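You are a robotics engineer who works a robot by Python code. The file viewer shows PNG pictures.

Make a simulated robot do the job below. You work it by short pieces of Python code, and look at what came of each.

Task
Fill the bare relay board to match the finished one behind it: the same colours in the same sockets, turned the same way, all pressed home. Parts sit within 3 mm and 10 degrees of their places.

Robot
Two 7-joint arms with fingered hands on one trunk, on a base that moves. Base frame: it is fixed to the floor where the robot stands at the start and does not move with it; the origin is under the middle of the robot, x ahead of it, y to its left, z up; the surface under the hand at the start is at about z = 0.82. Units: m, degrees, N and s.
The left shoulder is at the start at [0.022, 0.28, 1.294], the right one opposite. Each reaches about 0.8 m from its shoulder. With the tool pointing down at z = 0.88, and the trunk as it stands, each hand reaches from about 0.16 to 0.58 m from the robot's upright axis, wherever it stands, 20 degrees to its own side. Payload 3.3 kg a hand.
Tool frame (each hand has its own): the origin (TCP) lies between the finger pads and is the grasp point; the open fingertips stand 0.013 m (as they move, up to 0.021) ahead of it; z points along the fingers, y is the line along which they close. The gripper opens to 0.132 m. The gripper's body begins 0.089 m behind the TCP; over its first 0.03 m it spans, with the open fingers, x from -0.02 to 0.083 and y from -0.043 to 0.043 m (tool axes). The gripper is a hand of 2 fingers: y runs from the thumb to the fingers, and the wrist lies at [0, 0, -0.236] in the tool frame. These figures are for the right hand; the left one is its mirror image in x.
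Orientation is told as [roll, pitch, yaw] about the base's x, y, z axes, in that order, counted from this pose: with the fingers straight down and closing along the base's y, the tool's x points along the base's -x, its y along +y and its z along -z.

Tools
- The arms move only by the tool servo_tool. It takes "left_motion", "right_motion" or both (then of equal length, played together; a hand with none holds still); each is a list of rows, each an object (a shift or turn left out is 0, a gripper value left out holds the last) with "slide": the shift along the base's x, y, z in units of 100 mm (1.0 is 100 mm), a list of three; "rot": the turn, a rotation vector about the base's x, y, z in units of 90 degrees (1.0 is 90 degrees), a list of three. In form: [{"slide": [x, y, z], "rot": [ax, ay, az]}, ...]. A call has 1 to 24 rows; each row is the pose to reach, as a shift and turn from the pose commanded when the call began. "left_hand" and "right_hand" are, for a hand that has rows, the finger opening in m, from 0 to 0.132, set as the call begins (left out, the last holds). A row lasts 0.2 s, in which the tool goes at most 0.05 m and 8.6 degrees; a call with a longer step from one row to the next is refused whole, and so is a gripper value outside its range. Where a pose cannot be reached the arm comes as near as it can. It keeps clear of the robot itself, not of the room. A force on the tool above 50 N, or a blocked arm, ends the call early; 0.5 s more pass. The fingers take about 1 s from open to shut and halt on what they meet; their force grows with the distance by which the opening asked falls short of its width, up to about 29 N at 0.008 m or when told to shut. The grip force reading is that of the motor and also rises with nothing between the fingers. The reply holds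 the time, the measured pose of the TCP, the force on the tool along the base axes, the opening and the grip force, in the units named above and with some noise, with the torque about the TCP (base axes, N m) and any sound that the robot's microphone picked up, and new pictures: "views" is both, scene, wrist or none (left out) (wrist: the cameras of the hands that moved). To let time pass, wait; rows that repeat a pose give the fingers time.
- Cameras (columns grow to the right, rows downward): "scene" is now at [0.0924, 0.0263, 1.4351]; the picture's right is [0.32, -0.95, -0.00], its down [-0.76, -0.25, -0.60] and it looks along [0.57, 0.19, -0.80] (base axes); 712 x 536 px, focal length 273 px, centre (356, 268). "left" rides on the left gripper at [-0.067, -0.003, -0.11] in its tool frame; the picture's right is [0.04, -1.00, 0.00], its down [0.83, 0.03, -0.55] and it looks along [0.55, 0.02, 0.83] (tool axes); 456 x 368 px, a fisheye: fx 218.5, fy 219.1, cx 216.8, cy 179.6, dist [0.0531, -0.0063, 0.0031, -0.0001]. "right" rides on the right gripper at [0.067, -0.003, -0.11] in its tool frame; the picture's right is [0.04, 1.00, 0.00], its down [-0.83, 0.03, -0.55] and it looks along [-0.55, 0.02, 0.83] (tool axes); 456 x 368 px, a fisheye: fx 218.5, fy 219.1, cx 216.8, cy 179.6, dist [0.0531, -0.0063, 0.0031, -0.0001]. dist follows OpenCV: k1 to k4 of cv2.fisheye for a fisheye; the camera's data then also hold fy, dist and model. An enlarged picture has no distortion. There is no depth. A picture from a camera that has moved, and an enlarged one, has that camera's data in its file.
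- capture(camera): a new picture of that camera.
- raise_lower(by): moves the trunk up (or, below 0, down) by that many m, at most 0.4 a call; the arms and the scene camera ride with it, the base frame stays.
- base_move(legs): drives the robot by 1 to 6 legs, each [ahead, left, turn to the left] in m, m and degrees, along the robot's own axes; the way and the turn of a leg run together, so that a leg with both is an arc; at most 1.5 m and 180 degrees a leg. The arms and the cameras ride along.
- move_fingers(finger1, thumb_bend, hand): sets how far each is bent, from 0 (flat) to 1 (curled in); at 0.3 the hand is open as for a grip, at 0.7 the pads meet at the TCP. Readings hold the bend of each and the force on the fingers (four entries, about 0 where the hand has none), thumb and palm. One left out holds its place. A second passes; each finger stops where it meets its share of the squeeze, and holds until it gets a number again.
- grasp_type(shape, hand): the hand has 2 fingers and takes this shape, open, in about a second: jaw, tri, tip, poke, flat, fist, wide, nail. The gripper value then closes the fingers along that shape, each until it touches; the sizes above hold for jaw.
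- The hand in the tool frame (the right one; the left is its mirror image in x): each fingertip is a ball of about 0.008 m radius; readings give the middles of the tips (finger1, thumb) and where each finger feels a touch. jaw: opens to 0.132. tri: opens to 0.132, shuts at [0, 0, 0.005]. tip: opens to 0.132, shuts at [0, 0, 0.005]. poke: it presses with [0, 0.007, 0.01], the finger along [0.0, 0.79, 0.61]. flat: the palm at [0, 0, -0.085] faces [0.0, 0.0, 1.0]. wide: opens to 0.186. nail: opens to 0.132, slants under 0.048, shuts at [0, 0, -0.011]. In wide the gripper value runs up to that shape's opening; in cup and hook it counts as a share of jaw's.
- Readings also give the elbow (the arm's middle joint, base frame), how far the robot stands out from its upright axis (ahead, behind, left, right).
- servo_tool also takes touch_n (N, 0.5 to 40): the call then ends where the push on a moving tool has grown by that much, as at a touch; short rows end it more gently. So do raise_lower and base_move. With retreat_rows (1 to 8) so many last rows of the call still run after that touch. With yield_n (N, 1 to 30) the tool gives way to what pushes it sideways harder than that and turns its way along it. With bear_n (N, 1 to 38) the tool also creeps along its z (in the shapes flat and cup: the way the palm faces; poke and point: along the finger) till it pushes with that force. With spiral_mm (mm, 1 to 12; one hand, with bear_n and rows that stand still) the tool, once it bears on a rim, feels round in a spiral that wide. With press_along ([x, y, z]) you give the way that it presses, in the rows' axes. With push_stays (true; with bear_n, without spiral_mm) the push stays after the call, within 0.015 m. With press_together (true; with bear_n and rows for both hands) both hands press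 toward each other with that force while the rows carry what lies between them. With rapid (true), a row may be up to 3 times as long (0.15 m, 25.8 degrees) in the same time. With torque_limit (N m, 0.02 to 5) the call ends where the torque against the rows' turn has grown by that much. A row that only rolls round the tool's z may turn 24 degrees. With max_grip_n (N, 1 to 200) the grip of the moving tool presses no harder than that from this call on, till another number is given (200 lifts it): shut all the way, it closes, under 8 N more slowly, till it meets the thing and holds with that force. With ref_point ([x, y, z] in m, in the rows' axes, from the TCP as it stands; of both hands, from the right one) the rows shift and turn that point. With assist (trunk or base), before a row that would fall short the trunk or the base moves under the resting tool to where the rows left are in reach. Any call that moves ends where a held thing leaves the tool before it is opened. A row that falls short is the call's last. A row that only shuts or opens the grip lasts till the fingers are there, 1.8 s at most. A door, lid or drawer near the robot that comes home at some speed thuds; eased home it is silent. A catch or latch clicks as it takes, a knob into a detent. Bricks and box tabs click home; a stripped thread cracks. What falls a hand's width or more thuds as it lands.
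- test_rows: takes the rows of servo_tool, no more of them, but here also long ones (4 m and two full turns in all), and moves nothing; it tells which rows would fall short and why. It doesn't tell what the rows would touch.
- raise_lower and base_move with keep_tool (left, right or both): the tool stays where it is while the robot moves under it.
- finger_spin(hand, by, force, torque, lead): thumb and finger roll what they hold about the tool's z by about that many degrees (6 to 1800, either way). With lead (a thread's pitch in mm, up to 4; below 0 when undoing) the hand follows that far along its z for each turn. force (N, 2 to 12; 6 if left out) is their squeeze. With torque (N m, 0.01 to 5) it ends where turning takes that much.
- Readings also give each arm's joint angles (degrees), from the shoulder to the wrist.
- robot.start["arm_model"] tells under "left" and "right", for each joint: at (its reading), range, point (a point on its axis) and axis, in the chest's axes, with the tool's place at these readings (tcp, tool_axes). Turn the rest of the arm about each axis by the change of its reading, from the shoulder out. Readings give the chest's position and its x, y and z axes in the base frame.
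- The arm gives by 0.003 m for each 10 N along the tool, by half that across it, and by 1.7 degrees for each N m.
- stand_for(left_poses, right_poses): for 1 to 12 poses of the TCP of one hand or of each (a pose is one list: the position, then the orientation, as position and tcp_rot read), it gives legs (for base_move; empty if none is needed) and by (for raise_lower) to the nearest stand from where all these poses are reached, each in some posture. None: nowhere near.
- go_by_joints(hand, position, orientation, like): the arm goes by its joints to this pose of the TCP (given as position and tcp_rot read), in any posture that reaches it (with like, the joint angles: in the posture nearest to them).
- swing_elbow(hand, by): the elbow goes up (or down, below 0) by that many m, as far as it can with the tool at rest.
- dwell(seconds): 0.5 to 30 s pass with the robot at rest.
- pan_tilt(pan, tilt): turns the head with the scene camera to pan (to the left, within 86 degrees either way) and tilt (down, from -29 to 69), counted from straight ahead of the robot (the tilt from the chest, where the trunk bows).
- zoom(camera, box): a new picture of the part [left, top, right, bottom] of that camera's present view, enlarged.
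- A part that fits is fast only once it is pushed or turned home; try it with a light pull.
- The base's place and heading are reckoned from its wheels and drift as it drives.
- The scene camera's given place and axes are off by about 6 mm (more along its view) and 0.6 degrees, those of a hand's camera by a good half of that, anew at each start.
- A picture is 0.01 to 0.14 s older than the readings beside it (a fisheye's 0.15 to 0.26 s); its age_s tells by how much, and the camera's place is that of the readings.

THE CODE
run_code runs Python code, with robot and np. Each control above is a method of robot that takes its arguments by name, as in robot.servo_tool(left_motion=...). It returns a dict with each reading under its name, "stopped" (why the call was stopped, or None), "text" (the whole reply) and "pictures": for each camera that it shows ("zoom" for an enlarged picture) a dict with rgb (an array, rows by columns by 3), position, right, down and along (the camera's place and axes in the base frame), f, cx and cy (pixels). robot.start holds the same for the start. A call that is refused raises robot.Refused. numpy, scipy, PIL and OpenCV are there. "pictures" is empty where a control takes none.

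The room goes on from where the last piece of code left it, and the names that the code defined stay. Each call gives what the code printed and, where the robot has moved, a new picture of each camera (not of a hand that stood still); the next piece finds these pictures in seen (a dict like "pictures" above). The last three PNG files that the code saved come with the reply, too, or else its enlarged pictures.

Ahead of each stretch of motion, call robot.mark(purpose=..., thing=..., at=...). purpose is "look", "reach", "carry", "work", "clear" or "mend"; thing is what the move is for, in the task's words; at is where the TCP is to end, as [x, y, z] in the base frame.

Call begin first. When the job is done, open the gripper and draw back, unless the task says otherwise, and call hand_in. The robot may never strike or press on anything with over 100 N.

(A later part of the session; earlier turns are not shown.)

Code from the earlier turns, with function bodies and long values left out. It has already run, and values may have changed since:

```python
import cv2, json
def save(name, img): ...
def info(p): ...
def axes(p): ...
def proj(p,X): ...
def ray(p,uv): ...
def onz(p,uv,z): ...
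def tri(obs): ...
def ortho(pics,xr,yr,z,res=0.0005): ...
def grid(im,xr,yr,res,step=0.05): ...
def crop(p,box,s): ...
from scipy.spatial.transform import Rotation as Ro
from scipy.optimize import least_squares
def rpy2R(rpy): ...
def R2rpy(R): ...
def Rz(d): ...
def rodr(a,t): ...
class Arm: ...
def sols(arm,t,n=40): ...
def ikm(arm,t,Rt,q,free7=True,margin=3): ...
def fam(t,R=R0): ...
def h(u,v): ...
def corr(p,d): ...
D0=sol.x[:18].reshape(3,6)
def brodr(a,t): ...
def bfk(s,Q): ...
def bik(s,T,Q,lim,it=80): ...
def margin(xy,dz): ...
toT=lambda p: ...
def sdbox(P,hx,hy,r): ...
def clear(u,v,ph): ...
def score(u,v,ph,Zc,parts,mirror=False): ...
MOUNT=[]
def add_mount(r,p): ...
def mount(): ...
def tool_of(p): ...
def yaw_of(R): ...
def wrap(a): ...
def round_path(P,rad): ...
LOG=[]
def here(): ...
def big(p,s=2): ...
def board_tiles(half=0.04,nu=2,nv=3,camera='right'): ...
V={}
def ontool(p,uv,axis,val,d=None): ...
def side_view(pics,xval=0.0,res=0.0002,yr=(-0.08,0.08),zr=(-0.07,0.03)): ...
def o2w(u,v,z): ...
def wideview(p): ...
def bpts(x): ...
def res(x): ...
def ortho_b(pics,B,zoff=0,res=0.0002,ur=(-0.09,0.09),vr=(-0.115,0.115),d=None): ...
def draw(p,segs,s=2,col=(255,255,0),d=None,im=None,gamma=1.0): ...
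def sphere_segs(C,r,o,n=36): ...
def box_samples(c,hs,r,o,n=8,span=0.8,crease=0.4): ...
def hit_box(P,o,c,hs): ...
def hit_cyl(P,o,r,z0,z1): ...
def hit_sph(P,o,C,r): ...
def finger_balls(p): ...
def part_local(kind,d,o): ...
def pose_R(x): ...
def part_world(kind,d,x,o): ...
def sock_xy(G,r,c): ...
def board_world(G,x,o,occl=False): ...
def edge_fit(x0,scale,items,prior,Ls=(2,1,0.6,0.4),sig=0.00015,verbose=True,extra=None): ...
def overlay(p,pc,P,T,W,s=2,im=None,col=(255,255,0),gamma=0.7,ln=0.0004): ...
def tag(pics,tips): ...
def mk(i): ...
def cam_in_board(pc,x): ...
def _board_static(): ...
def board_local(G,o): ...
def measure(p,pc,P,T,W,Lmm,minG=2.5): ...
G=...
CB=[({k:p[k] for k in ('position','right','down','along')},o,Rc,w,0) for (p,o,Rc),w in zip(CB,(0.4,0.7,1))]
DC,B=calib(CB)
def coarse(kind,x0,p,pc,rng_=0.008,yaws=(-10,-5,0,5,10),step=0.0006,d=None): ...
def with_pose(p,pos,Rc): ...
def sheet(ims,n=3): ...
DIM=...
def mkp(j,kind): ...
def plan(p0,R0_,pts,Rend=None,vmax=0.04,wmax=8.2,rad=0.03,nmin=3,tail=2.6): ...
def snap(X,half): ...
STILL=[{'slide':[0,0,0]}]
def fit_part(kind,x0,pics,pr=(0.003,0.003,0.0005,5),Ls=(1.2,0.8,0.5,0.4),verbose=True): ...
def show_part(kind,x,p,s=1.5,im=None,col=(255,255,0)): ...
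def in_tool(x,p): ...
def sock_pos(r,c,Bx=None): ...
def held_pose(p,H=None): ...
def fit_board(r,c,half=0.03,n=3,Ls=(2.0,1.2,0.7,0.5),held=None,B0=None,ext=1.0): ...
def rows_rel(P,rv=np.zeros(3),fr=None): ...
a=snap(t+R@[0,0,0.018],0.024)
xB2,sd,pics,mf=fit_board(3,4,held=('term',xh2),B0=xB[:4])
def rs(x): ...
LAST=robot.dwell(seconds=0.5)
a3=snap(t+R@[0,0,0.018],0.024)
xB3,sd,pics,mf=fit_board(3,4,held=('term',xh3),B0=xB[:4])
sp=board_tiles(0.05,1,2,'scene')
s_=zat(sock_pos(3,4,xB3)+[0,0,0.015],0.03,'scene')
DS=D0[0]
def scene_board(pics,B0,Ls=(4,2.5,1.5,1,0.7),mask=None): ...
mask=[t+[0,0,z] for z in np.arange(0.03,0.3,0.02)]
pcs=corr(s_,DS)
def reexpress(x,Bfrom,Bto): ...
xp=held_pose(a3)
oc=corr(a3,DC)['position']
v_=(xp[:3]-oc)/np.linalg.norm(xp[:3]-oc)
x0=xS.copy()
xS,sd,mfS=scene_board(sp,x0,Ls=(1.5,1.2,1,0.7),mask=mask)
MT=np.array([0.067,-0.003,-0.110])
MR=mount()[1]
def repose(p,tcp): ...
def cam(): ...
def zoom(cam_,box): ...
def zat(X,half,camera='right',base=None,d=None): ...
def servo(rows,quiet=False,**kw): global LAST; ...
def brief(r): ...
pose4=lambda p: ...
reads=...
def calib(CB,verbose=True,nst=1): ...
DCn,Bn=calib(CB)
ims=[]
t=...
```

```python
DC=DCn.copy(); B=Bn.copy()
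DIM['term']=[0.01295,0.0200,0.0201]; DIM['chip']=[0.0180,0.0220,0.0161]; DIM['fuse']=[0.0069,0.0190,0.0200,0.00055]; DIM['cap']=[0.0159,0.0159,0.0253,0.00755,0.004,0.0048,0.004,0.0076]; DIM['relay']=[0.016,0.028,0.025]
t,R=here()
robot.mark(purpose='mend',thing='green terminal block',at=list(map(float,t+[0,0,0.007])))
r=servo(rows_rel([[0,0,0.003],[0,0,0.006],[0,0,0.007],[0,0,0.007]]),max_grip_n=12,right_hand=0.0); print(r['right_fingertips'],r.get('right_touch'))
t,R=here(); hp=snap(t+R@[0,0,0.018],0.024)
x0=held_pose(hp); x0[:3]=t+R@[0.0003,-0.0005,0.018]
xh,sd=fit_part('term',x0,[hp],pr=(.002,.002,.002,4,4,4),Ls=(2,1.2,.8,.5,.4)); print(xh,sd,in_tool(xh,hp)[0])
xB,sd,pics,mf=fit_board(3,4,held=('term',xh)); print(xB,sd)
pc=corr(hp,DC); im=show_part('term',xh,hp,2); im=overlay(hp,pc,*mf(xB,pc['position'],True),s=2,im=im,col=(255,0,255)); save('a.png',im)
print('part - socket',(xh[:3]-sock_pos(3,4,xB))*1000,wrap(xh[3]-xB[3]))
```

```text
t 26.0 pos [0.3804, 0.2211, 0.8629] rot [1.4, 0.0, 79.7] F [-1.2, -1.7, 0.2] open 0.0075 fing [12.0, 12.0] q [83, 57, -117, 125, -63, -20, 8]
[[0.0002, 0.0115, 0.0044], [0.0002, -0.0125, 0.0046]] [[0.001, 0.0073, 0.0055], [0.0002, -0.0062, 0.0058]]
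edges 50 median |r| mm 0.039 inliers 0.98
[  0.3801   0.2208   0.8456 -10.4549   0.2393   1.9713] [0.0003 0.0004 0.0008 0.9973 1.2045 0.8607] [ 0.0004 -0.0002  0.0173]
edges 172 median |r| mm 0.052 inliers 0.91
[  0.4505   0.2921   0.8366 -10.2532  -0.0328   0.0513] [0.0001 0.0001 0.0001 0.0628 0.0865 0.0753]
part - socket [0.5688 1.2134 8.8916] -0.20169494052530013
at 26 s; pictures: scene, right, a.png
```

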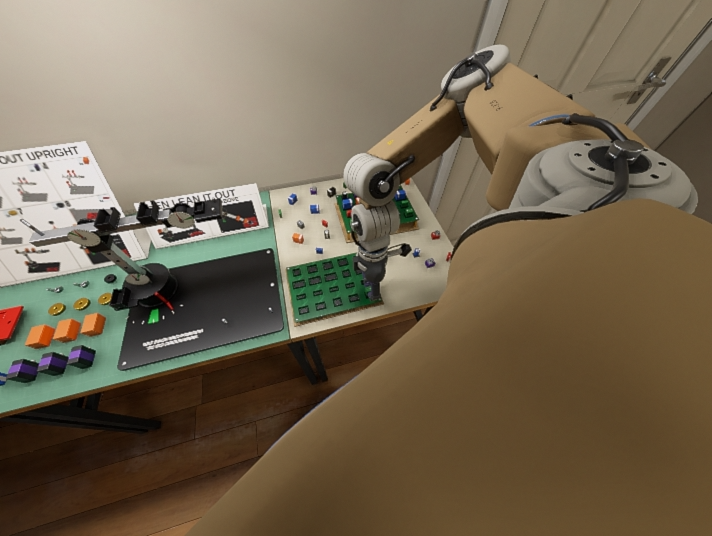

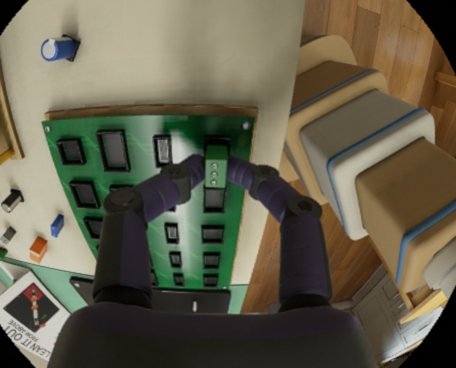

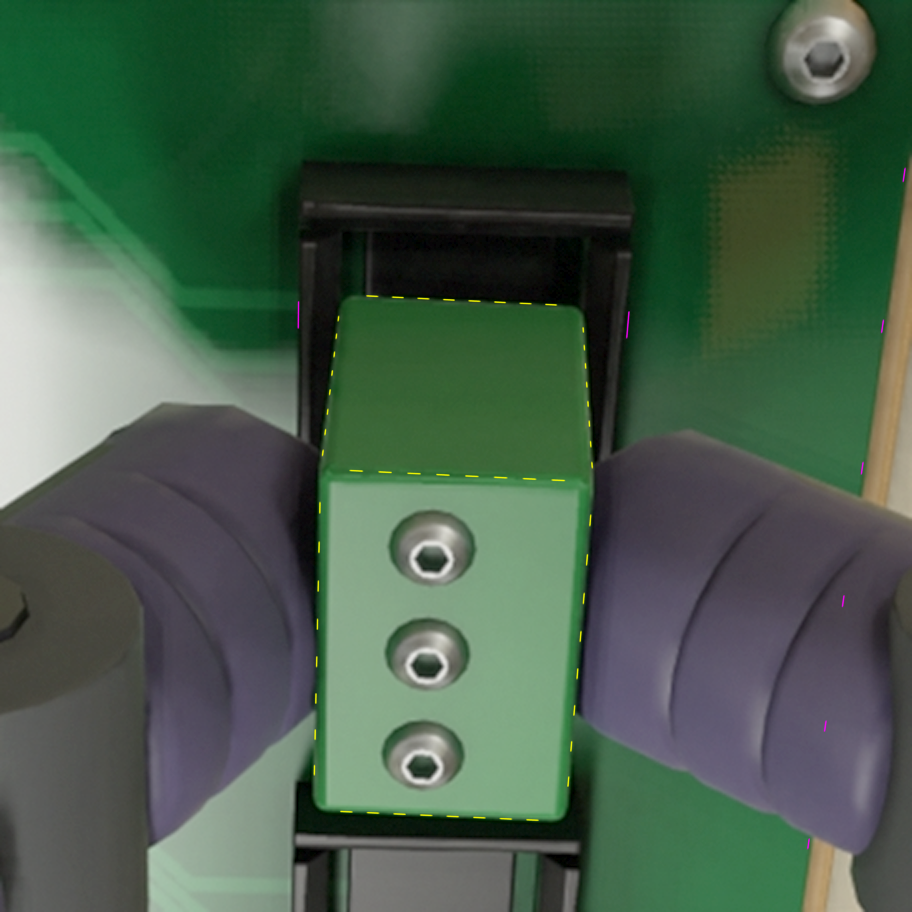

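```python
def seat_move(xh,xB,r_,c_,yaw_t,tiltk=0.7):
    t,R=here(); S=sock_pos(r_,c_,xB); Rt=pose_R(xB)@Rz(yaw_t)
    rv=Ro.from_matrix(Rt@pose_R(xh).T).as_rotvec(degrees=True)*np.array([tiltk,tiltk,1]); Rc_=Ro.from_rotvec(rv,degrees=True).as_matrix()
    tf=S-Rc_@(xh[:3]-t); return tf,tf-t,rv
tf,d,rv=seat_move(xh,xB,3,4,0); print(tf,d,rv)
P=[np.r_[d[:2],-0.001],np.r_[d[:2],-0.003],np.r_[d[:2],-0.0055],np.r_[d[:2],d[2]+0.0012]]
r=servo(rows_rel(P,rv),touch_n=3); t,R=here(); print('above seat',(t-tf)*1000)
up=(tf[2]-0.0173)+0.018+0.0057-t[2]; print('up',up)
r=servo(rows_rel([[0,0,0],[0,0,0],[0,0,up*0.6],[0,0,up]]),right_hand=0.018); t,R=here(); print(r['right_fingertips'])
a=snap(t+R@[0,0,0.02],0.024); xa,sd=fit_part('term',np.r_[sock_pos(3,4,xB),xB[3],0,0],[a],pr=(.002,.002,.002,4,2,2),Ls=(1.5,1,.6,.4)); print(xa,in_tool(xa,a)[0])
r=servo(STILL,right_hand=0.0,max_grip_n=12); print(r['right_fingertips'],r.get('right_touch')); t,R=here()
b=snap(t+R@[0,0,0.02],0.024); xb,sd=fit_part('term',xa+[0,0,0.001,0,0,0],[b],pr=(.002,.002,.002,4,2,2),Ls=(1.5,1,.6,.4)); print(xb,in_tool(xb,b)[0])
save('a.png',sheet([show_part('term',xa,a),show_part('term',xb,b)],2))
```

```text
[0.3794 0.22   0.854 ] [-0.001  -0.0011 -0.0089] [-0.4289 -1.2879  0.2023]
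t 27.3 pos [0.3784, 0.22, 0.8553] rot [0.0, 0.3, 80.2] F [-0.3, 1.8, 0.7] open 0.0079 fing [11.8, 11.9] q [82, 56, -118, 125, -63, -23, 8]
above seat [-1.0411 -0.0166  1.291 ]
up 0.005108995491409085
t 29.1 pos [0.3791, 0.2182, 0.8586] rot [0.0, 0.3, 80.2] F [0.9, 0.1, 0.7] open 0.0159 fing [0.0, 0.0] q [82, 56, -117, 125, -63, -23, 9]
[[-0.0003, 0.0171, 0.0051], [0.0003, -0.0169, 0.0048]]
edges 49 median |r| mm 0.072 inliers 0.88
[  0.3798   0.219    0.8371 -10.1535   0.3905   0.5872] [-0.001  -0.0006  0.0215]
t 30.3 pos [0.3791, 0.2179, 0.8584] rot [0.0, 0.3, 80.2] F [0.1, 0.2, -0.4] open 0.008 fing [10.4, 11.1] q [82, 56, -117, 125, -63, -23, 9]
[[-0.0002, 0.0132, 0.0047], [0.0005, -0.0112, 0.0052]] [[-0.0002, 0.007, 0.0059], [-0.0002, -0.0058, 0.0048]]
edges 40 median |r| mm 0.124 inliers 0.72
[  0.3791   0.2194   0.8376 -11.0735   2.2053   0.0129] [-0.0016  0.0002  0.0208]
at 30 s; pictures: scene, right, a.png
```

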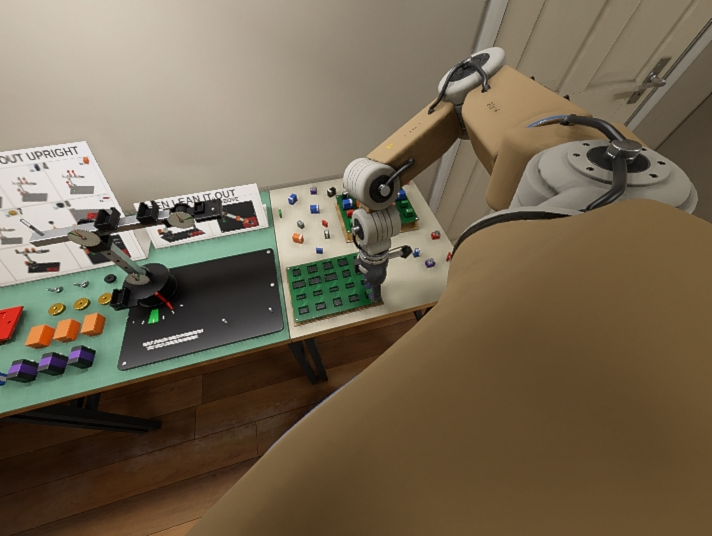

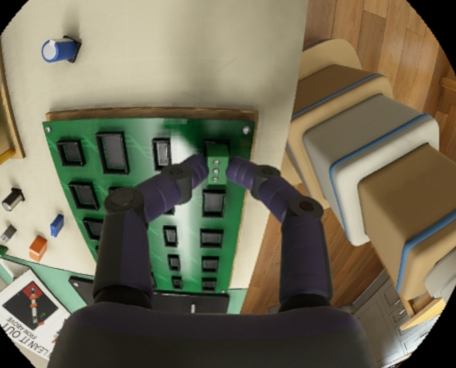

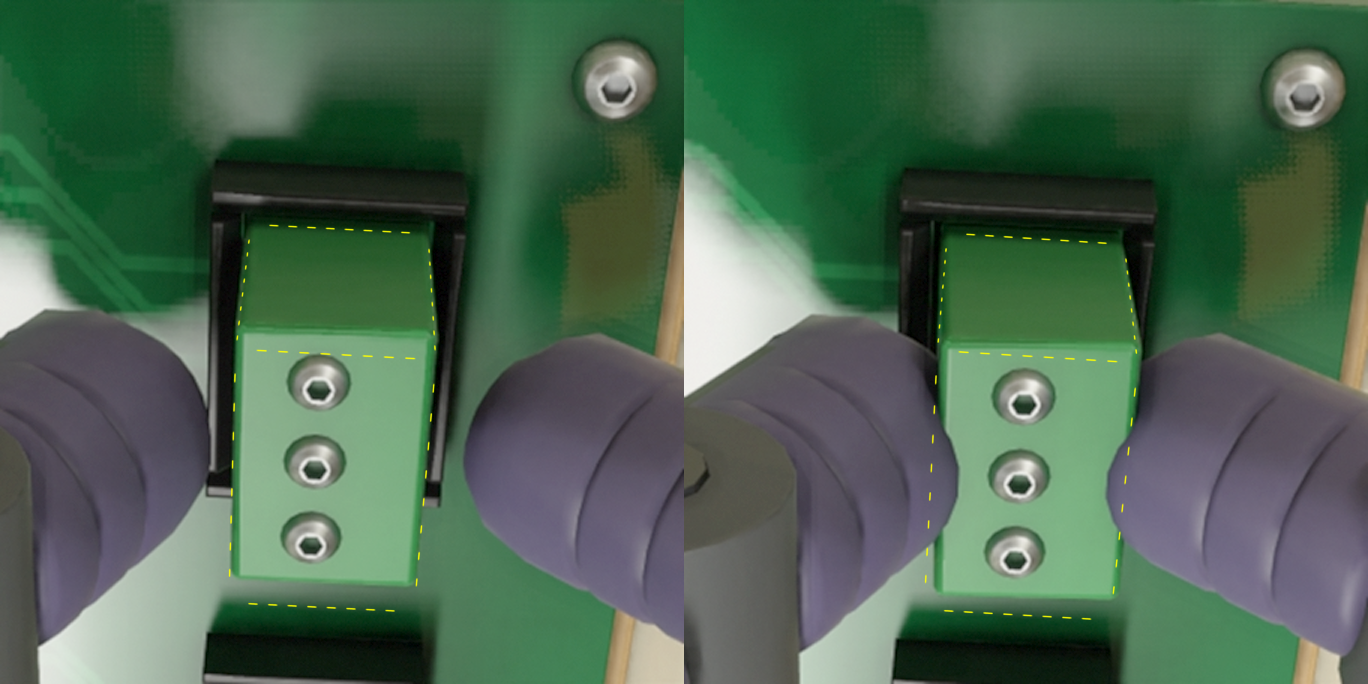

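```python
t,R=tool_of(a); xa,sd=fit_part('term',np.r_[t+R@[0.0002,-0.0005,0.0237],xB[3],0,0],[a],pr=(.002,.002,.002,4,1,1),Ls=(1.5,1,.6,.4)); print(xa,in_tool(xa,a)[0])
t,R=tool_of(b); xb,sd=fit_part('term',np.r_[t+R@[0.0002,0.0003,0.0222],xB[3],0,0],[b],pr=(.002,.002,.002,4,1,1),Ls=(1.5,1,.6,.4)); print(xb,in_tool(xb,b)[0])
robot.mark(purpose='work',thing='green terminal block',at=[0.3794,0.22,0.859])
r=servo(STILL*6,bear_n=12); print(r['right_fingertips'],r.get('right_touch')); t,R=here()
c=snap(t+R@[0,0,0.02],0.024); xc,sd=fit_part('term',held_pose(c,in_tool(xb,b)),[c],pr=(.002,.002,.002,4,1,1),Ls=(1.5,1,.6,.4)); print(xc,in_tool(xc,c)[0])
xB,sd,pics,mf=fit_board(3,4,held=('term',xc)); print(xB); print('part - socket',(xc[:3]-sock_pos(3,4,xB))*1000)
save('a.png',sheet([show_part('term',xa,a),show_part('term',xb,b),show_part('term',xc,c)],3))
```

```text
edges 52 median |r| mm 0.089 inliers 0.87
[  0.3798   0.2179   0.8352 -10.3863   0.1296   0.0065] [ 0.0001 -0.0008  0.0234]
edges 44 median |r| mm 0.068 inliers 0.93
[  0.3789   0.2173   0.8375 -10.1701  -0.2361  -0.6716] [0.0005 0.0001 0.0209]
t 31.8 pos [0.3795, 0.2207, 0.8558] rot [-0.1, 0.3, 80.3] F [1.2, 0.1, 11.1] open 0.0094 fing [13.1, 15.3] q [81, 56, -117, 125, -63, -23, 8]
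   > heard: snap
[[-0.0001, 0.012, 0.0041], [-0.0004, -0.0122, 0.0041]] [[-0.0001, 0.0069, 0.0026], [-0.0002, -0.0062, 0.0039]]
edges 42 median |r| mm 0.111 inliers 0.79
[  0.3796   0.2208   0.835  -10.7632  -0.1275  -0.7184] [-0.0002 -0.      0.0208]
edges 179 median |r| mm 0.054 inliers 0.97
[  0.4501   0.2931   0.8362 -10.1316  -0.0179  -0.0284]
part - socket [ 0.3705  0.338  -1.1282]
at 32 s; pictures: scene, right
```

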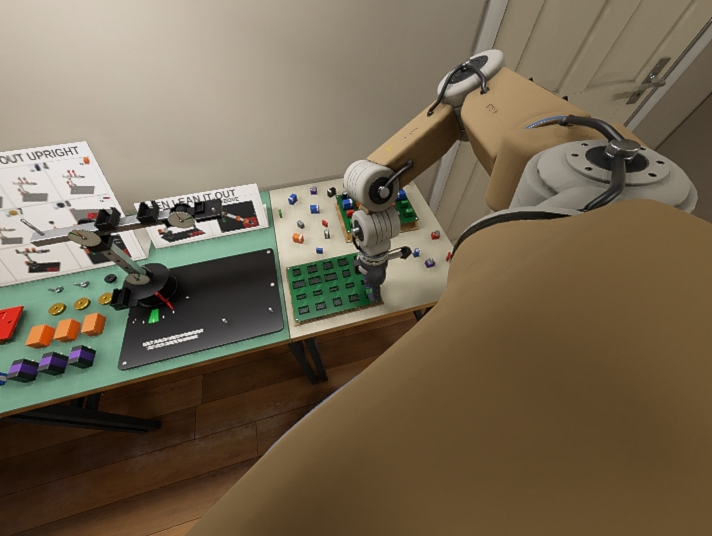

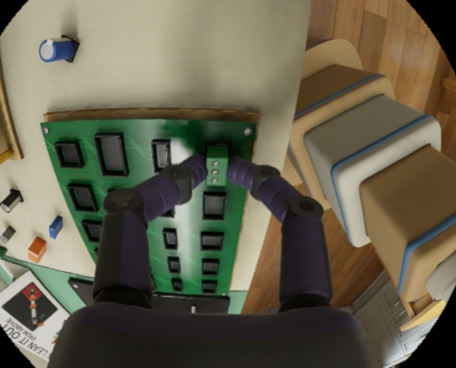

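```python
save('a.png',sheet([show_part('term',xb,b),show_part('term',xc,c)],2))
r=servo(rows_rel([[0,0,0.003],[0,0,0.0046],[0,0,0.0046],[0,0,0.0046]]))
for i in range(4):
    if 'pop' in r['text'] or r['right_ft_force'][2]<-3.2: break
    r=servo(rows_rel([[0,0,0.0006]]*3))
```

```text
t 32.7 pos [0.3806, 0.219, 0.8573] rot [-0.1, 0.3, 80.2] F [2.9, 0.5, 1.3] open 0.0094 fing [11.1, 13.6] q [82, 56, -117, 125, -63, -23, 9]
t 33.4 pos [0.3806, 0.219, 0.8576] rot [0.0, 0.3, 80.2] F [2.7, -0.1, 0.5] open 0.009 fing [10.3, 12.9] q [82, 56, -117, 125, -63, -23, 9]
t 34.1 pos [0.3805, 0.219, 0.8576] rot [-0.1, 0.3, 80.2] F [2.0, 0.9, 0.5] open 0.009 fing [10.3, 13.0] q [82, 56, -117, 125, -63, -23, 9]
t 34.9 pos [0.3782, 0.2189, 0.8582] rot [0.0, 0.3, 80.2] F [2.5, 1.5, 0.3] open 0.0085 fing [9.5, 12.2] q [82, 56, -117, 125, -63, -23, 9]
t 35.6 pos [0.3782, 0.219, 0.8583] rot [0.0, 0.3, 80.2] F [1.7, 0.3, 0.5] open 0.008 fing [9.4, 12.0] q [82, 56, -117, 125, -63, -23, 9]
at 36 s; pictures: scene, a.png
```

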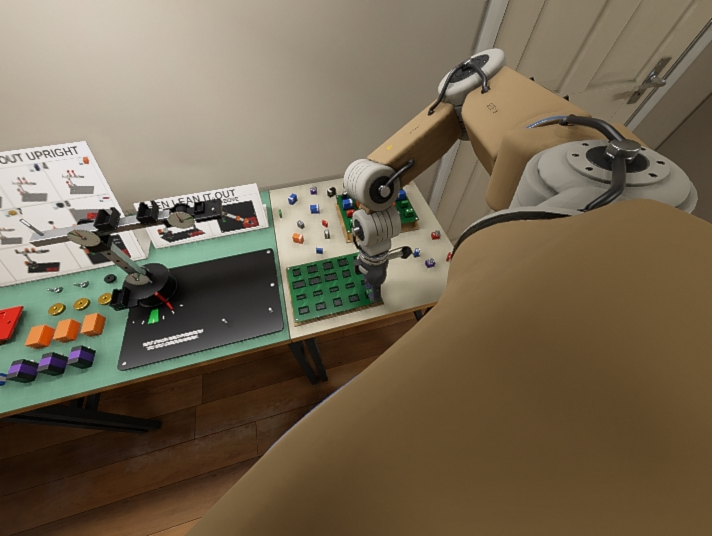

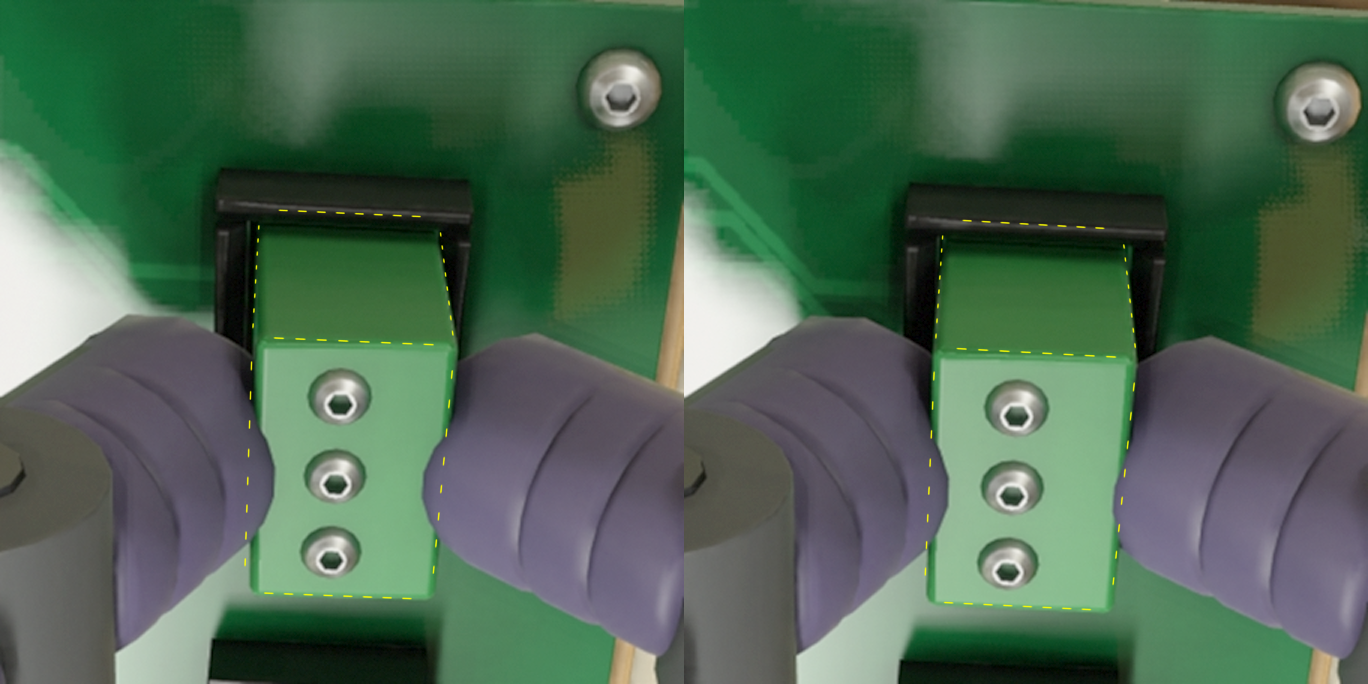

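```python
print(LAST['right_fingertips'],LAST.get('right_touch'),LAST['right_wrist_torque']); t,R=here()
e=snap(t+R@[0,0,0.02],0.024)
def fit_board_c(r_,c_,held=None,B0=None,rng_=0.003,verbose=False):
    b=cam(); pics=[]; B0=np.array(B if B0 is None else B0,float)[:4]
    lc=sock_xy(G,r_,c_); us=np.clip(lc[0],-0.025,0.025)+np.array([-.055,0,.055]); vs=np.clip(lc[1],-0.055,0.055)+np.array([-.055,0,.055])
    for u in us:
        for v in vs:
            z=zat(B0[:3]+Rz(B0[3])@[u,v,0.003],0.034,base=b)
            if z is not None: z['tips']=LAST['right_fingertips']; pics.append(z)
    def mf(x,o,occl):
        P,T,W=board_world(G,x,o,occl)
        if occl and held is not None:
            kind,xh=held; Rh=pose_R(xh); d=DIM[kind]; W=W*~hit_box((P-xh[:3])@Rh,Rh.T@(o-xh[:3]),[0,0,d[2]/2+0.003],np.array([d[0]/2+0.0015,d[1]/2+0.0015,d[2]/2+0.005]))
        return P,T,W
    # coarse search in x, y on the polarity score
    o=corr(pics[0],DC)['position']; P,T,W=mf(np.r_[B0,0,0],o,True); W=W*~hit_sph(P,o,finger_balls(pics[0]),0.0105)*(np.linalg.norm(T,axis=1)>1.5)
    g=np.arange(-rng_,rng_+1e-9,0.0004); Dd=np.array([(a_,b_,0) for a_ in g for b_ in g])@Rz(B0[3]).T; sc_=np.zeros(len(Dd))
    for p in pics:
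        pc=corr(p,DC); uv=proj(pc,P); m=(W>0)&(uv>35).all(1)&(uv<420).all(1)&((P-o)@axes(pc)[2]>0.03)
        if not m.any(): continue
        im=(255*(p['rgb']/255.)**0.7).astype(np.float32); bn=cv2.GaussianBlur(np.clip(im[...,1]+1.5*(im[...,1]-(im[...,0]+im[...,2])/2),95,230),(0,0),2.0)
        tt=proj(pc,P[m]+T[m]*1e-4)-uv[m]; tt/=np.linalg.norm(tt,axis=1)[:,None]; Q=(proj(pc,P[m][None]+Dd[:,None])-0.5).astype(np.float32)
        ga=cv2.remap(cv2.Sobel(bn,cv2.CV_32F,1,0)/8,Q[...,0],Q[...,1],cv2.INTER_LINEAR); gb=cv2.remap(cv2.Sobel(bn,cv2.CV_32F,0,1)/8,Q[...,0],Q[...,1],cv2.INTER_LINEAR)
        sc_+=((-ga*tt[None,:,1]+gb*tt[None,:,0])*W[m]).sum(1)
    x0=np.r_[B0,0,0]; x0[:3]+=Dd[sc_.argmax()]
    x,sd,M=edge_fit(x0,[.001]*3+[.3]*3,[(pics,lambda x,p:corr(p,DC),mf)],[.003,.003,.002,.5,.15,.15],Ls=(1.4,1.0,0.7,0.5))
    return x,sd,pics,mf
xB,sd,pics,mf=fit_board_c(3,4,held=('term',xc)); print(xB,'tool - socket',(t-sock_pos(3,4,xB))*1000)
xs=np.r_[sock_pos(3,4,xB),xB[3:]]
save('a.png',show_part('term',xs,e,2))
```

```text
[[-0.0002, 0.013, 0.0046], [-0.0002, -0.0121, 0.0048]] [[-0.0004, 0.0063, 0.0048], [0.0001, -0.0073, 0.0051]] [-0.01, 0.02, 0.02]
edges 177 median |r| mm 0.052 inliers 0.90
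[  0.4494   0.2915   0.8369 -10.2001  -0.0392  -0.0202] tool - socket [-0.2329  0.1151 21.3157]
at 36 s; pictures: a.png
```

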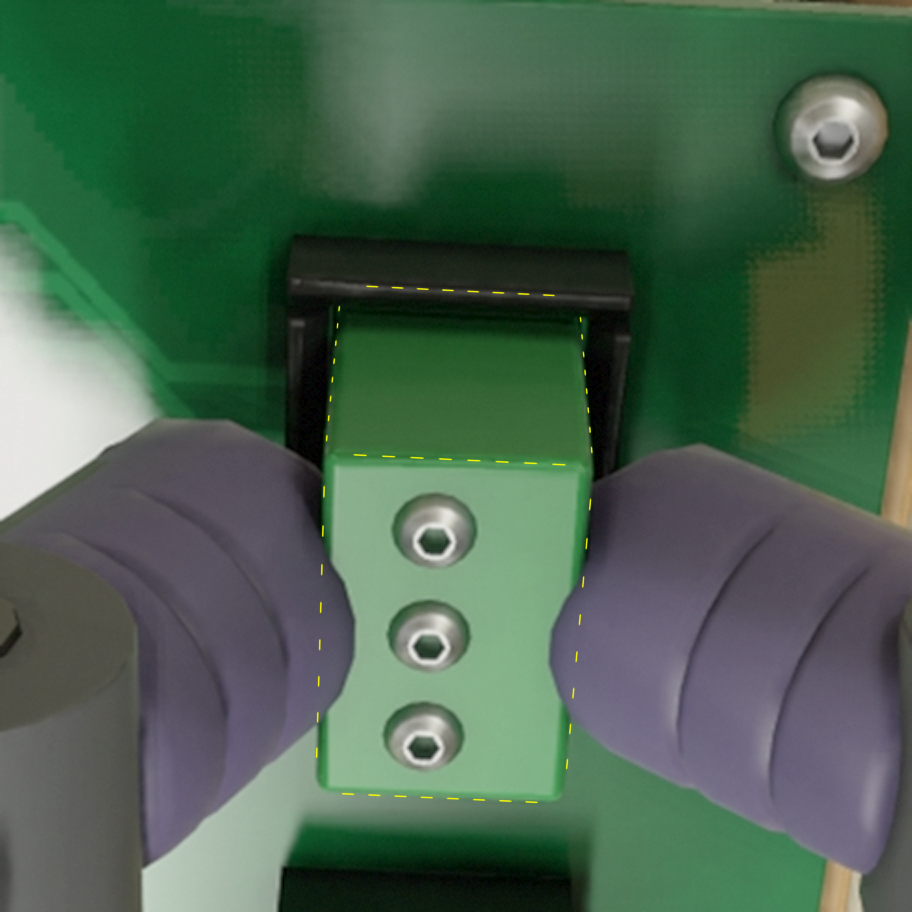

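```python
r=servo(STILL*4,bear_n=3,press_along=[0,0,1]); print(r['right_fingertips'],r.get('right_touch')); t,R=here()
e=snap(t+R@[0,0,0.02],0.024)
xB,sd,pics,mf=fit_board_c(3,4,held=('term',xs)); print(xB,'tool - socket',(t-sock_pos(3,4,xB))*1000)
xs=np.r_[sock_pos(3,4,xB),xB[3:]]
save('a.png',show_part('term',xs,e,2))
```

```text
t 36.8 pos [0.3781, 0.2184, 0.8612] rot [0.0, 0.3, 80.3] F [-0.6, -0.2, -0.4] open 0.0075 fing [10.9, 10.8] q [82, 56, -117, 126, -64, -22, 10]
   > heard: pop
[[-0.0002, 0.013, 0.0046], [-0.0002, -0.0121, 0.0048]] [[-0.0004, 0.0071, 0.0053], [0.0, -0.006, 0.0056]]
edges 175 median |r| mm 0.052 inliers 0.91
[  0.4499   0.2915   0.8355 -10.2707  -0.0259   0.0266] tool - socket [-0.7006 -0.6383 25.6763]
at 37 s; pictures: scene, right, a.png
```

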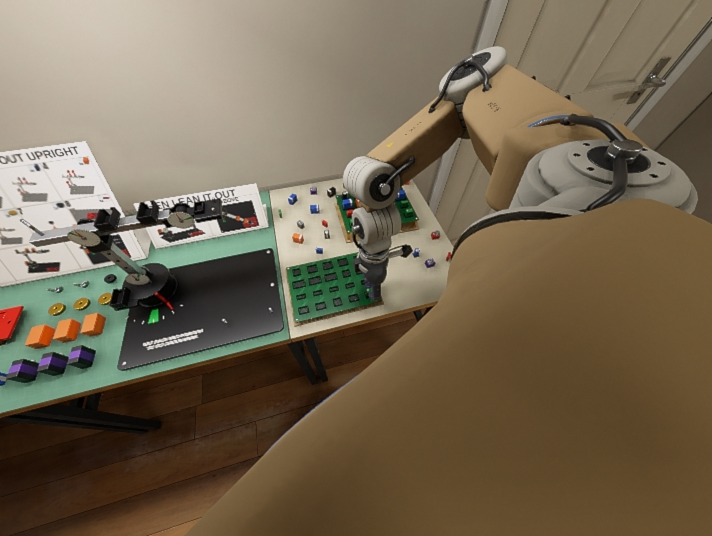

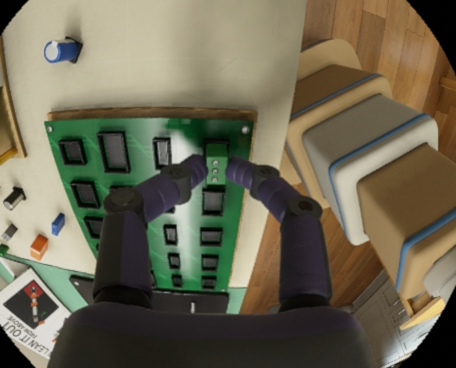

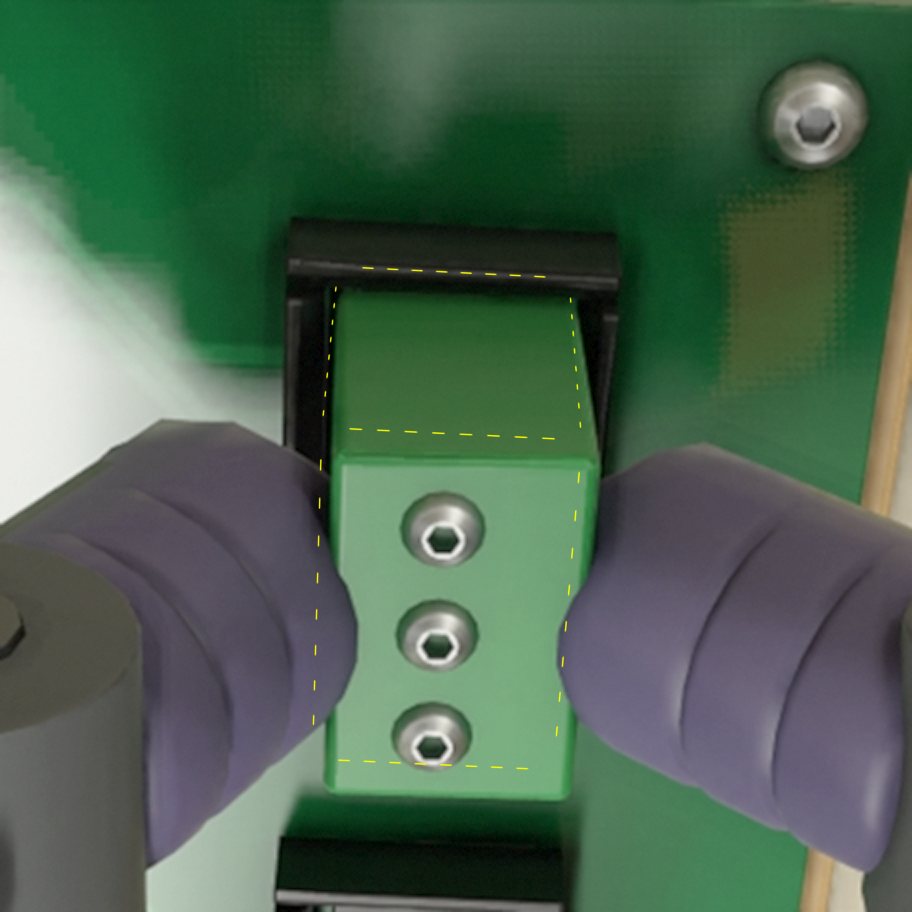

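```python
t,R=tool_of(e); xh,sd=fit_part('term',np.r_[t+R@[0.0003,0.0003,0.0213],xB[3],0,0],[e],pr=(.002,.002,.002,4,2,2),Ls=(1.5,1,.6,.4)); print(xh,in_tool(xh,e)[0])
tf,d,rv=seat_move(xh,xB,3,4,0,tiltk=0.0); print(d,rv)
robot.mark(purpose='mend',thing='green terminal block',at=list(map(float,tf)))
P=[np.r_[d[:2]*0.5,0.003],np.r_[d[:2],0.005],np.r_[d[:2],0.004]]+[np.r_[d[:2],z] for z in np.arange(0.0015,d[2]-0.009,-0.002)]
r=servo(rows_rel(P,rv),touch_n=12); print(r['right_fingertips'])
t,R=here(); e=snap(t+R@[0,0,0.02],0.024)
xB,sd,pics,mf=fit_board_c(3,4,held=('term',xs)); print(xB,'tool - socket',(t-sock_pos(3,4,xB))*1000)
xs=np.r_[sock_pos(3,4,xB),xB[3:]]
save('a.png',show_part('term',xs,e,2))
```

```text
edges 44 median |r| mm 0.088 inliers 0.98
[  0.3782   0.217    0.8411 -10.0738  -1.6292  -0.8915] [ 0.0013 -0.0003  0.0201]
[ 0.0007  0.0021 -0.0055] [ 0.      0.     -0.1974]
t 39.5 pos [0.3797, 0.2206, 0.858] rot [0.1, 0.3, 80.3] F [0.4, -1.0, 2.6] open 0.0082 fing [11.4, 11.9] q [82, 56, -117, 125, -64, -23, 9]
   > stopped in row 11 (right hand): the force on the tool changed by as much as was asked; the commanded pose now lies on the row's line, as far along as the tool got
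[[-0.0002, 0.013, 0.0046], [0.0005, -0.0109, 0.0043]]
edges 179 median |r| mm 0.051 inliers 0.91
[  0.4503   0.2923   0.8364 -10.0987  -0.0199  -0.0317] tool - socket [ 0.2855  0.9888 21.6434]
at 39 s; pictures: scene, right, a.png
```

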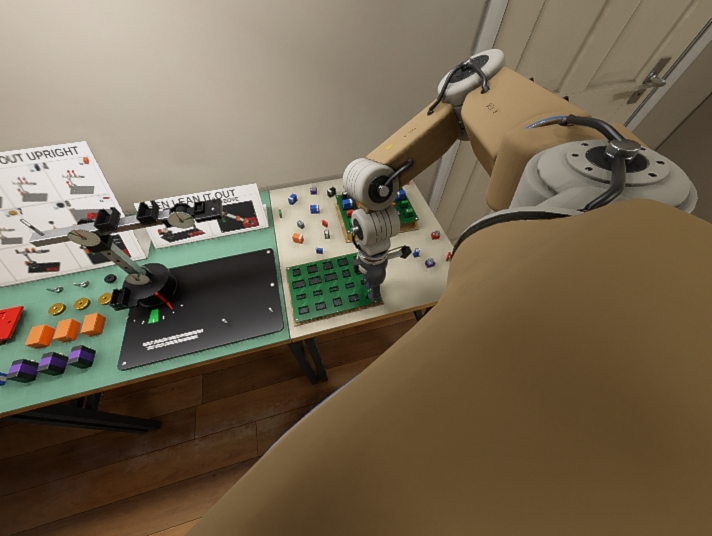

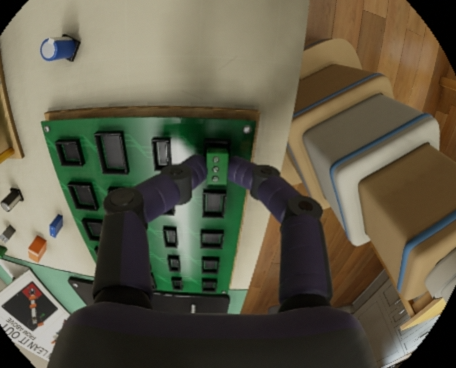

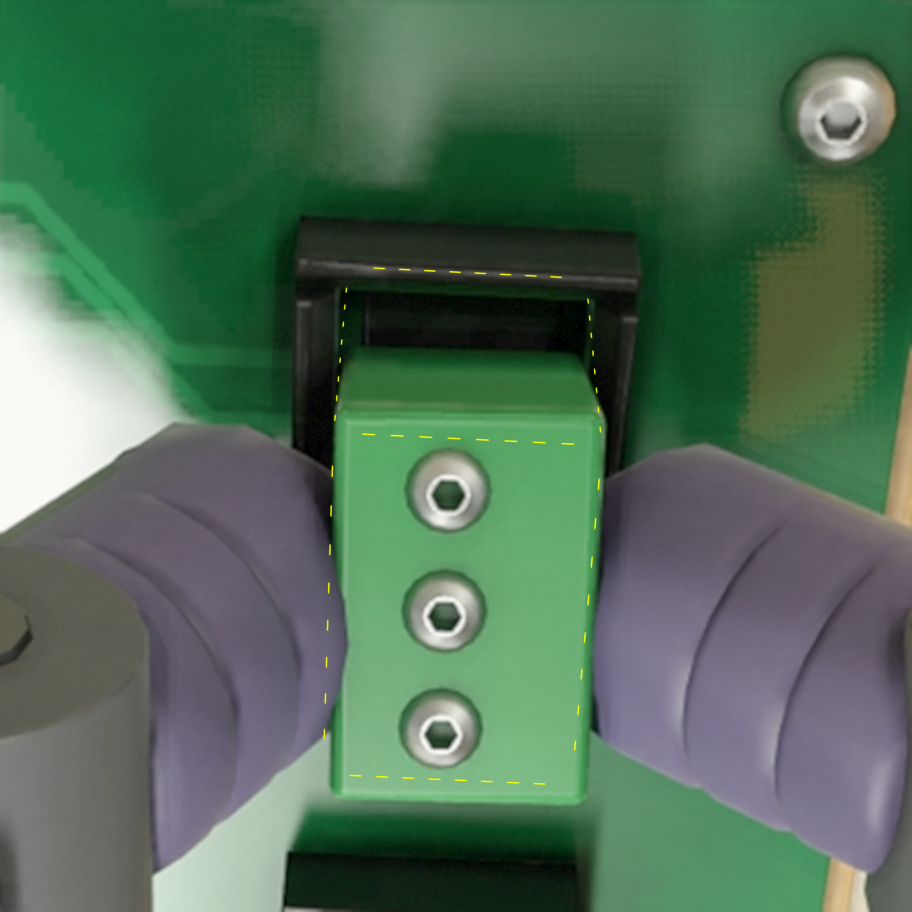

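```python
def part_fit2(kind,x0,p,pr,Ls=(1.2,0.8,0.5,0.4),zmin=None,extra=None,verbose=True):
    def mf(x,o,occl):
        P,T,W=part_world(kind,DIM[kind],x,o)
        if zmin is not None and occl: W=W*(P[:,2]>zmin)
        return P,T,W
    return edge_fit(x0,[.001,.001,.001,2,2,2][:len(x0)],[([p],lambda x,p:corr(p,DC),mf)],pr,Ls=Ls,verbose=verbose,extra=extra)[:2]
t,R=tool_of(e); best=None
ims=[]
for tl in (15,19):
    x0=np.r_[0,0,0,xB[3],tl,0]; gp=t+R@[0.0,0.0006,0.0045]; x0[:3]=gp-pose_R(x0)@[0,0,0.0155]
    x,sd=part_fit2('term',x0,e,(.002,.002,.002,3,4,2),Ls=(2,1.2,.8,.5,.4)); print(x,sd,'grip point in part',pose_R(x).T@(gp-x[:3]),'in socket',Rz(xB[3]).T@(x[:3]-sock_pos(3,4,xB))*1000)
    ims.append(show_part('term',x,e))
save('a.png',sheet(ims,2)); s_=zat(sock_pos(3,4,xB)+[0.005,-0.004,0.015],0.03,'scene'); save('b.png',255*(big(s_,1.5)/255.)**0.6)
```

```text
edges 27 median |r| mm 0.022 inliers 1.00
[ 0.3799  0.2242  0.8384 -9.2078 16.3648 -0.0728] [0.0008 0.0006 0.0012 1.6534 0.9732 1.8253] grip point in part [-0.0002  0.0008  0.0155] in socket [-0.3434  4.586   2.0731]
edges 28 median |r| mm 0.029 inliers 0.96
[ 0.3799  0.2241  0.8387 -9.2554 16.6468 -0.066 ] [0.0008 0.0006 0.0012 1.6526 0.9983 1.8255] grip point in part [-0.0002  0.0009  0.0152] in socket [-0.3293  4.5188  2.2958]
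at 39 s; pictures: a.png, b.png
```

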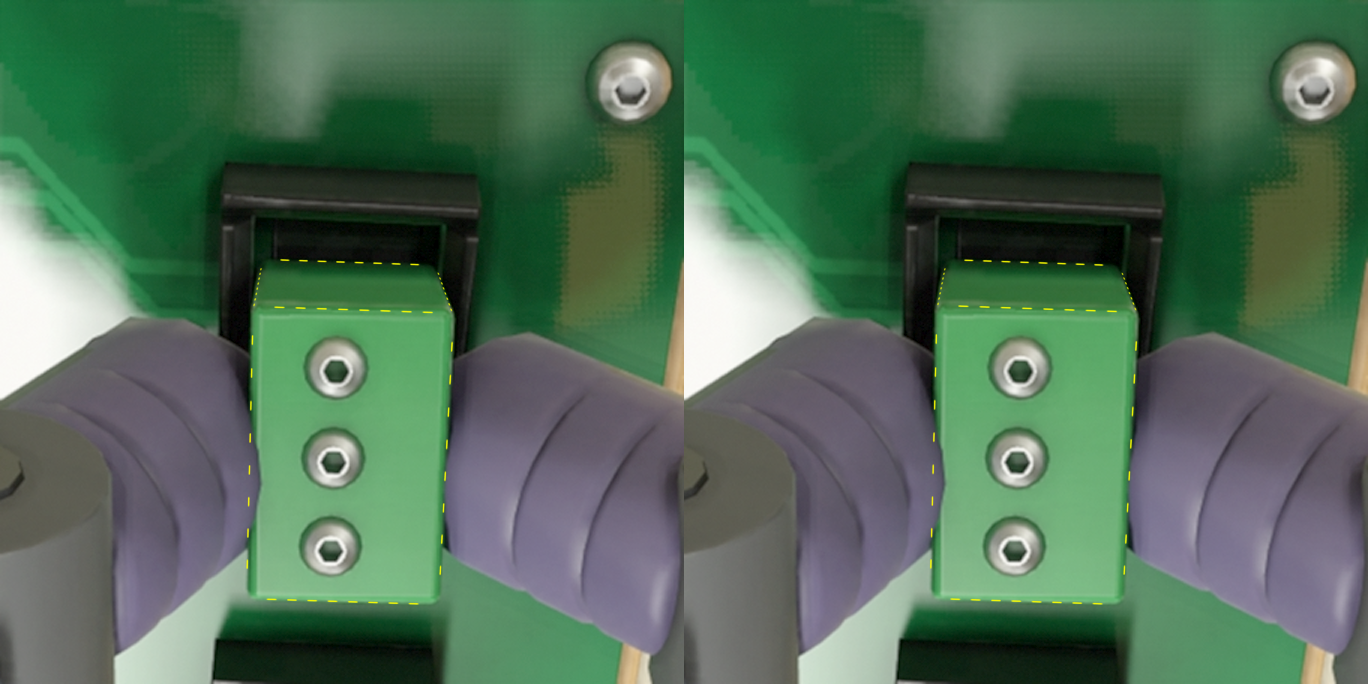

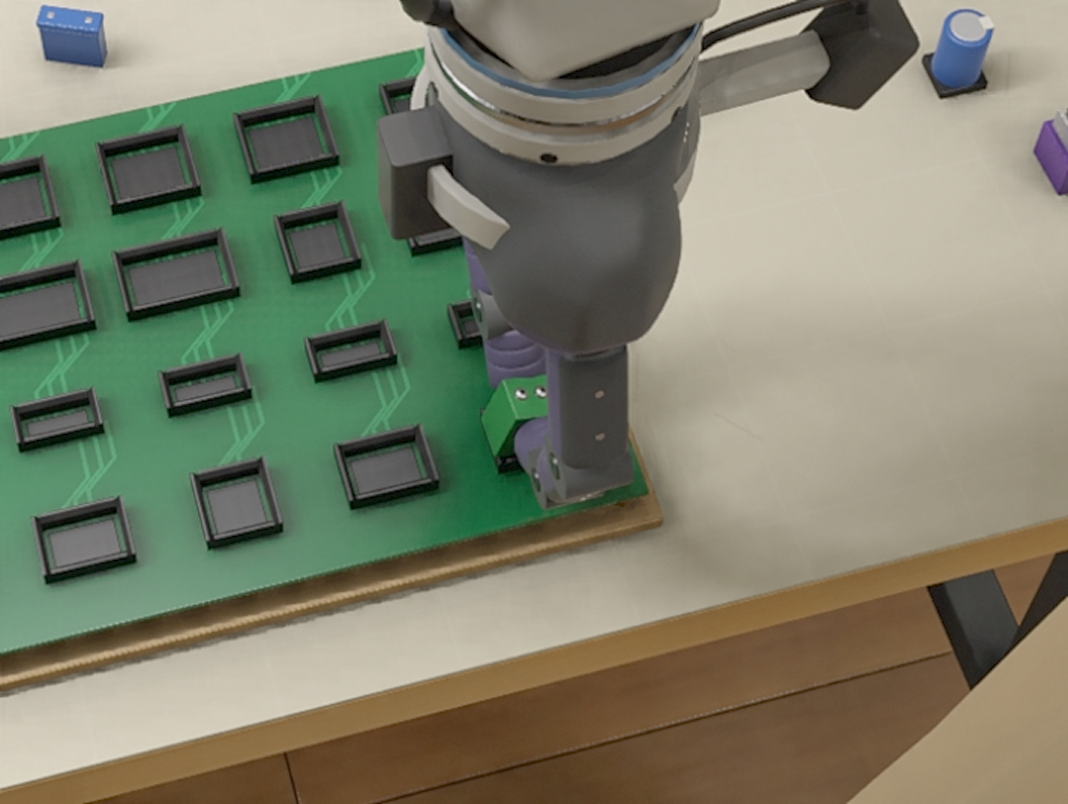

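```python
xh=x.copy(); xh[:3]+=Rz(xB[3])@[0,-0.0003,0.0005]; HELD=in_tool(xh,e); t,R=here()
tf,d,rv=seat_move(xh,xB,3,4,0,tiltk=1.0); rv[2]*=0.5; print(d,rv)
robot.mark(purpose='mend',thing='green terminal block',at=list(map(float,tf)))
P=[[0,0,0.004],d*[.3,.3,0]+[0,0,0.009],d*[.7,.7,0]+[0,0,0.011],d*[1,1,0]+[0,0,0.011],d+[0,0,0.0105],d+[0,0,0.009],d+[0,0,0.0085],d+[0,0,0.0085]]
rows=rows_rel(P,rv,[0,0.3,0.7,1,1,1,1,1]); print(robot.test_rows(right_motion=rows)['text'].split('\n')[0])
r=servo(rows,max_grip_n=200,right_hand=0.0); print(r['right_fingertips'])
t,R=here(); hp=snap(t+R@[0,0,0.018],0.024)
xh,sd=part_fit2('term',held_pose(hp),hp,(.002,.002,.002,3,4,3),Ls=(1.5,1,.6,.4)); gp=t+R@[0,0,0.0045]; print(xh,sd,'grip point in part',pose_R(xh).T@(gp-xh[:3]))
xB,sd,pics,mf=fit_board_c(3,4,held=('term',xh)); print(xB,'in socket',Rz(xB[3]).T@(xh[:3]-sock_pos(3,4,xB))*1000)
pc=corr(hp,DC); im=show_part('term',xh,hp,2); im=overlay(hp,pc,*mf(xB,pc['position'],True),s=2,im=im,col=(255,0,255)); save('a.png',im)
```

```text
[ 0.0005  0.0012 -0.0027] [-16.424    2.8357  -0.421 ]
every row is in reach
t 41.9 pos [0.3793, 0.2209, 0.8621] rot [0.0, 17.2, 79.6] F [-0.4, 0.9, 0.0] open 0.0083 fing [27.8, 27.9] q [88, 33, -125, 116, -72, -10, 26]
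[[-0.0002, 0.013, 0.0046], [-0.0002, -0.0104, 0.0043]]
edges 37 median |r| mm 0.024 inliers 0.70
[ 0.3783  0.2183  0.8431 -9.4742 -1.4959 -1.96  ] [0.0003 0.0002 0.0014 1.6111 1.156  1.2014] grip point in part [0.001  0.001  0.0147]
edges 188 median |r| mm 0.048 inliers 0.92
[  0.4495   0.2905   0.8359 -10.1726  -0.0137  -0.0076] in socket [-0.2669  0.3967  7.1795]
at 42 s; pictures: scene, right, a.png
```

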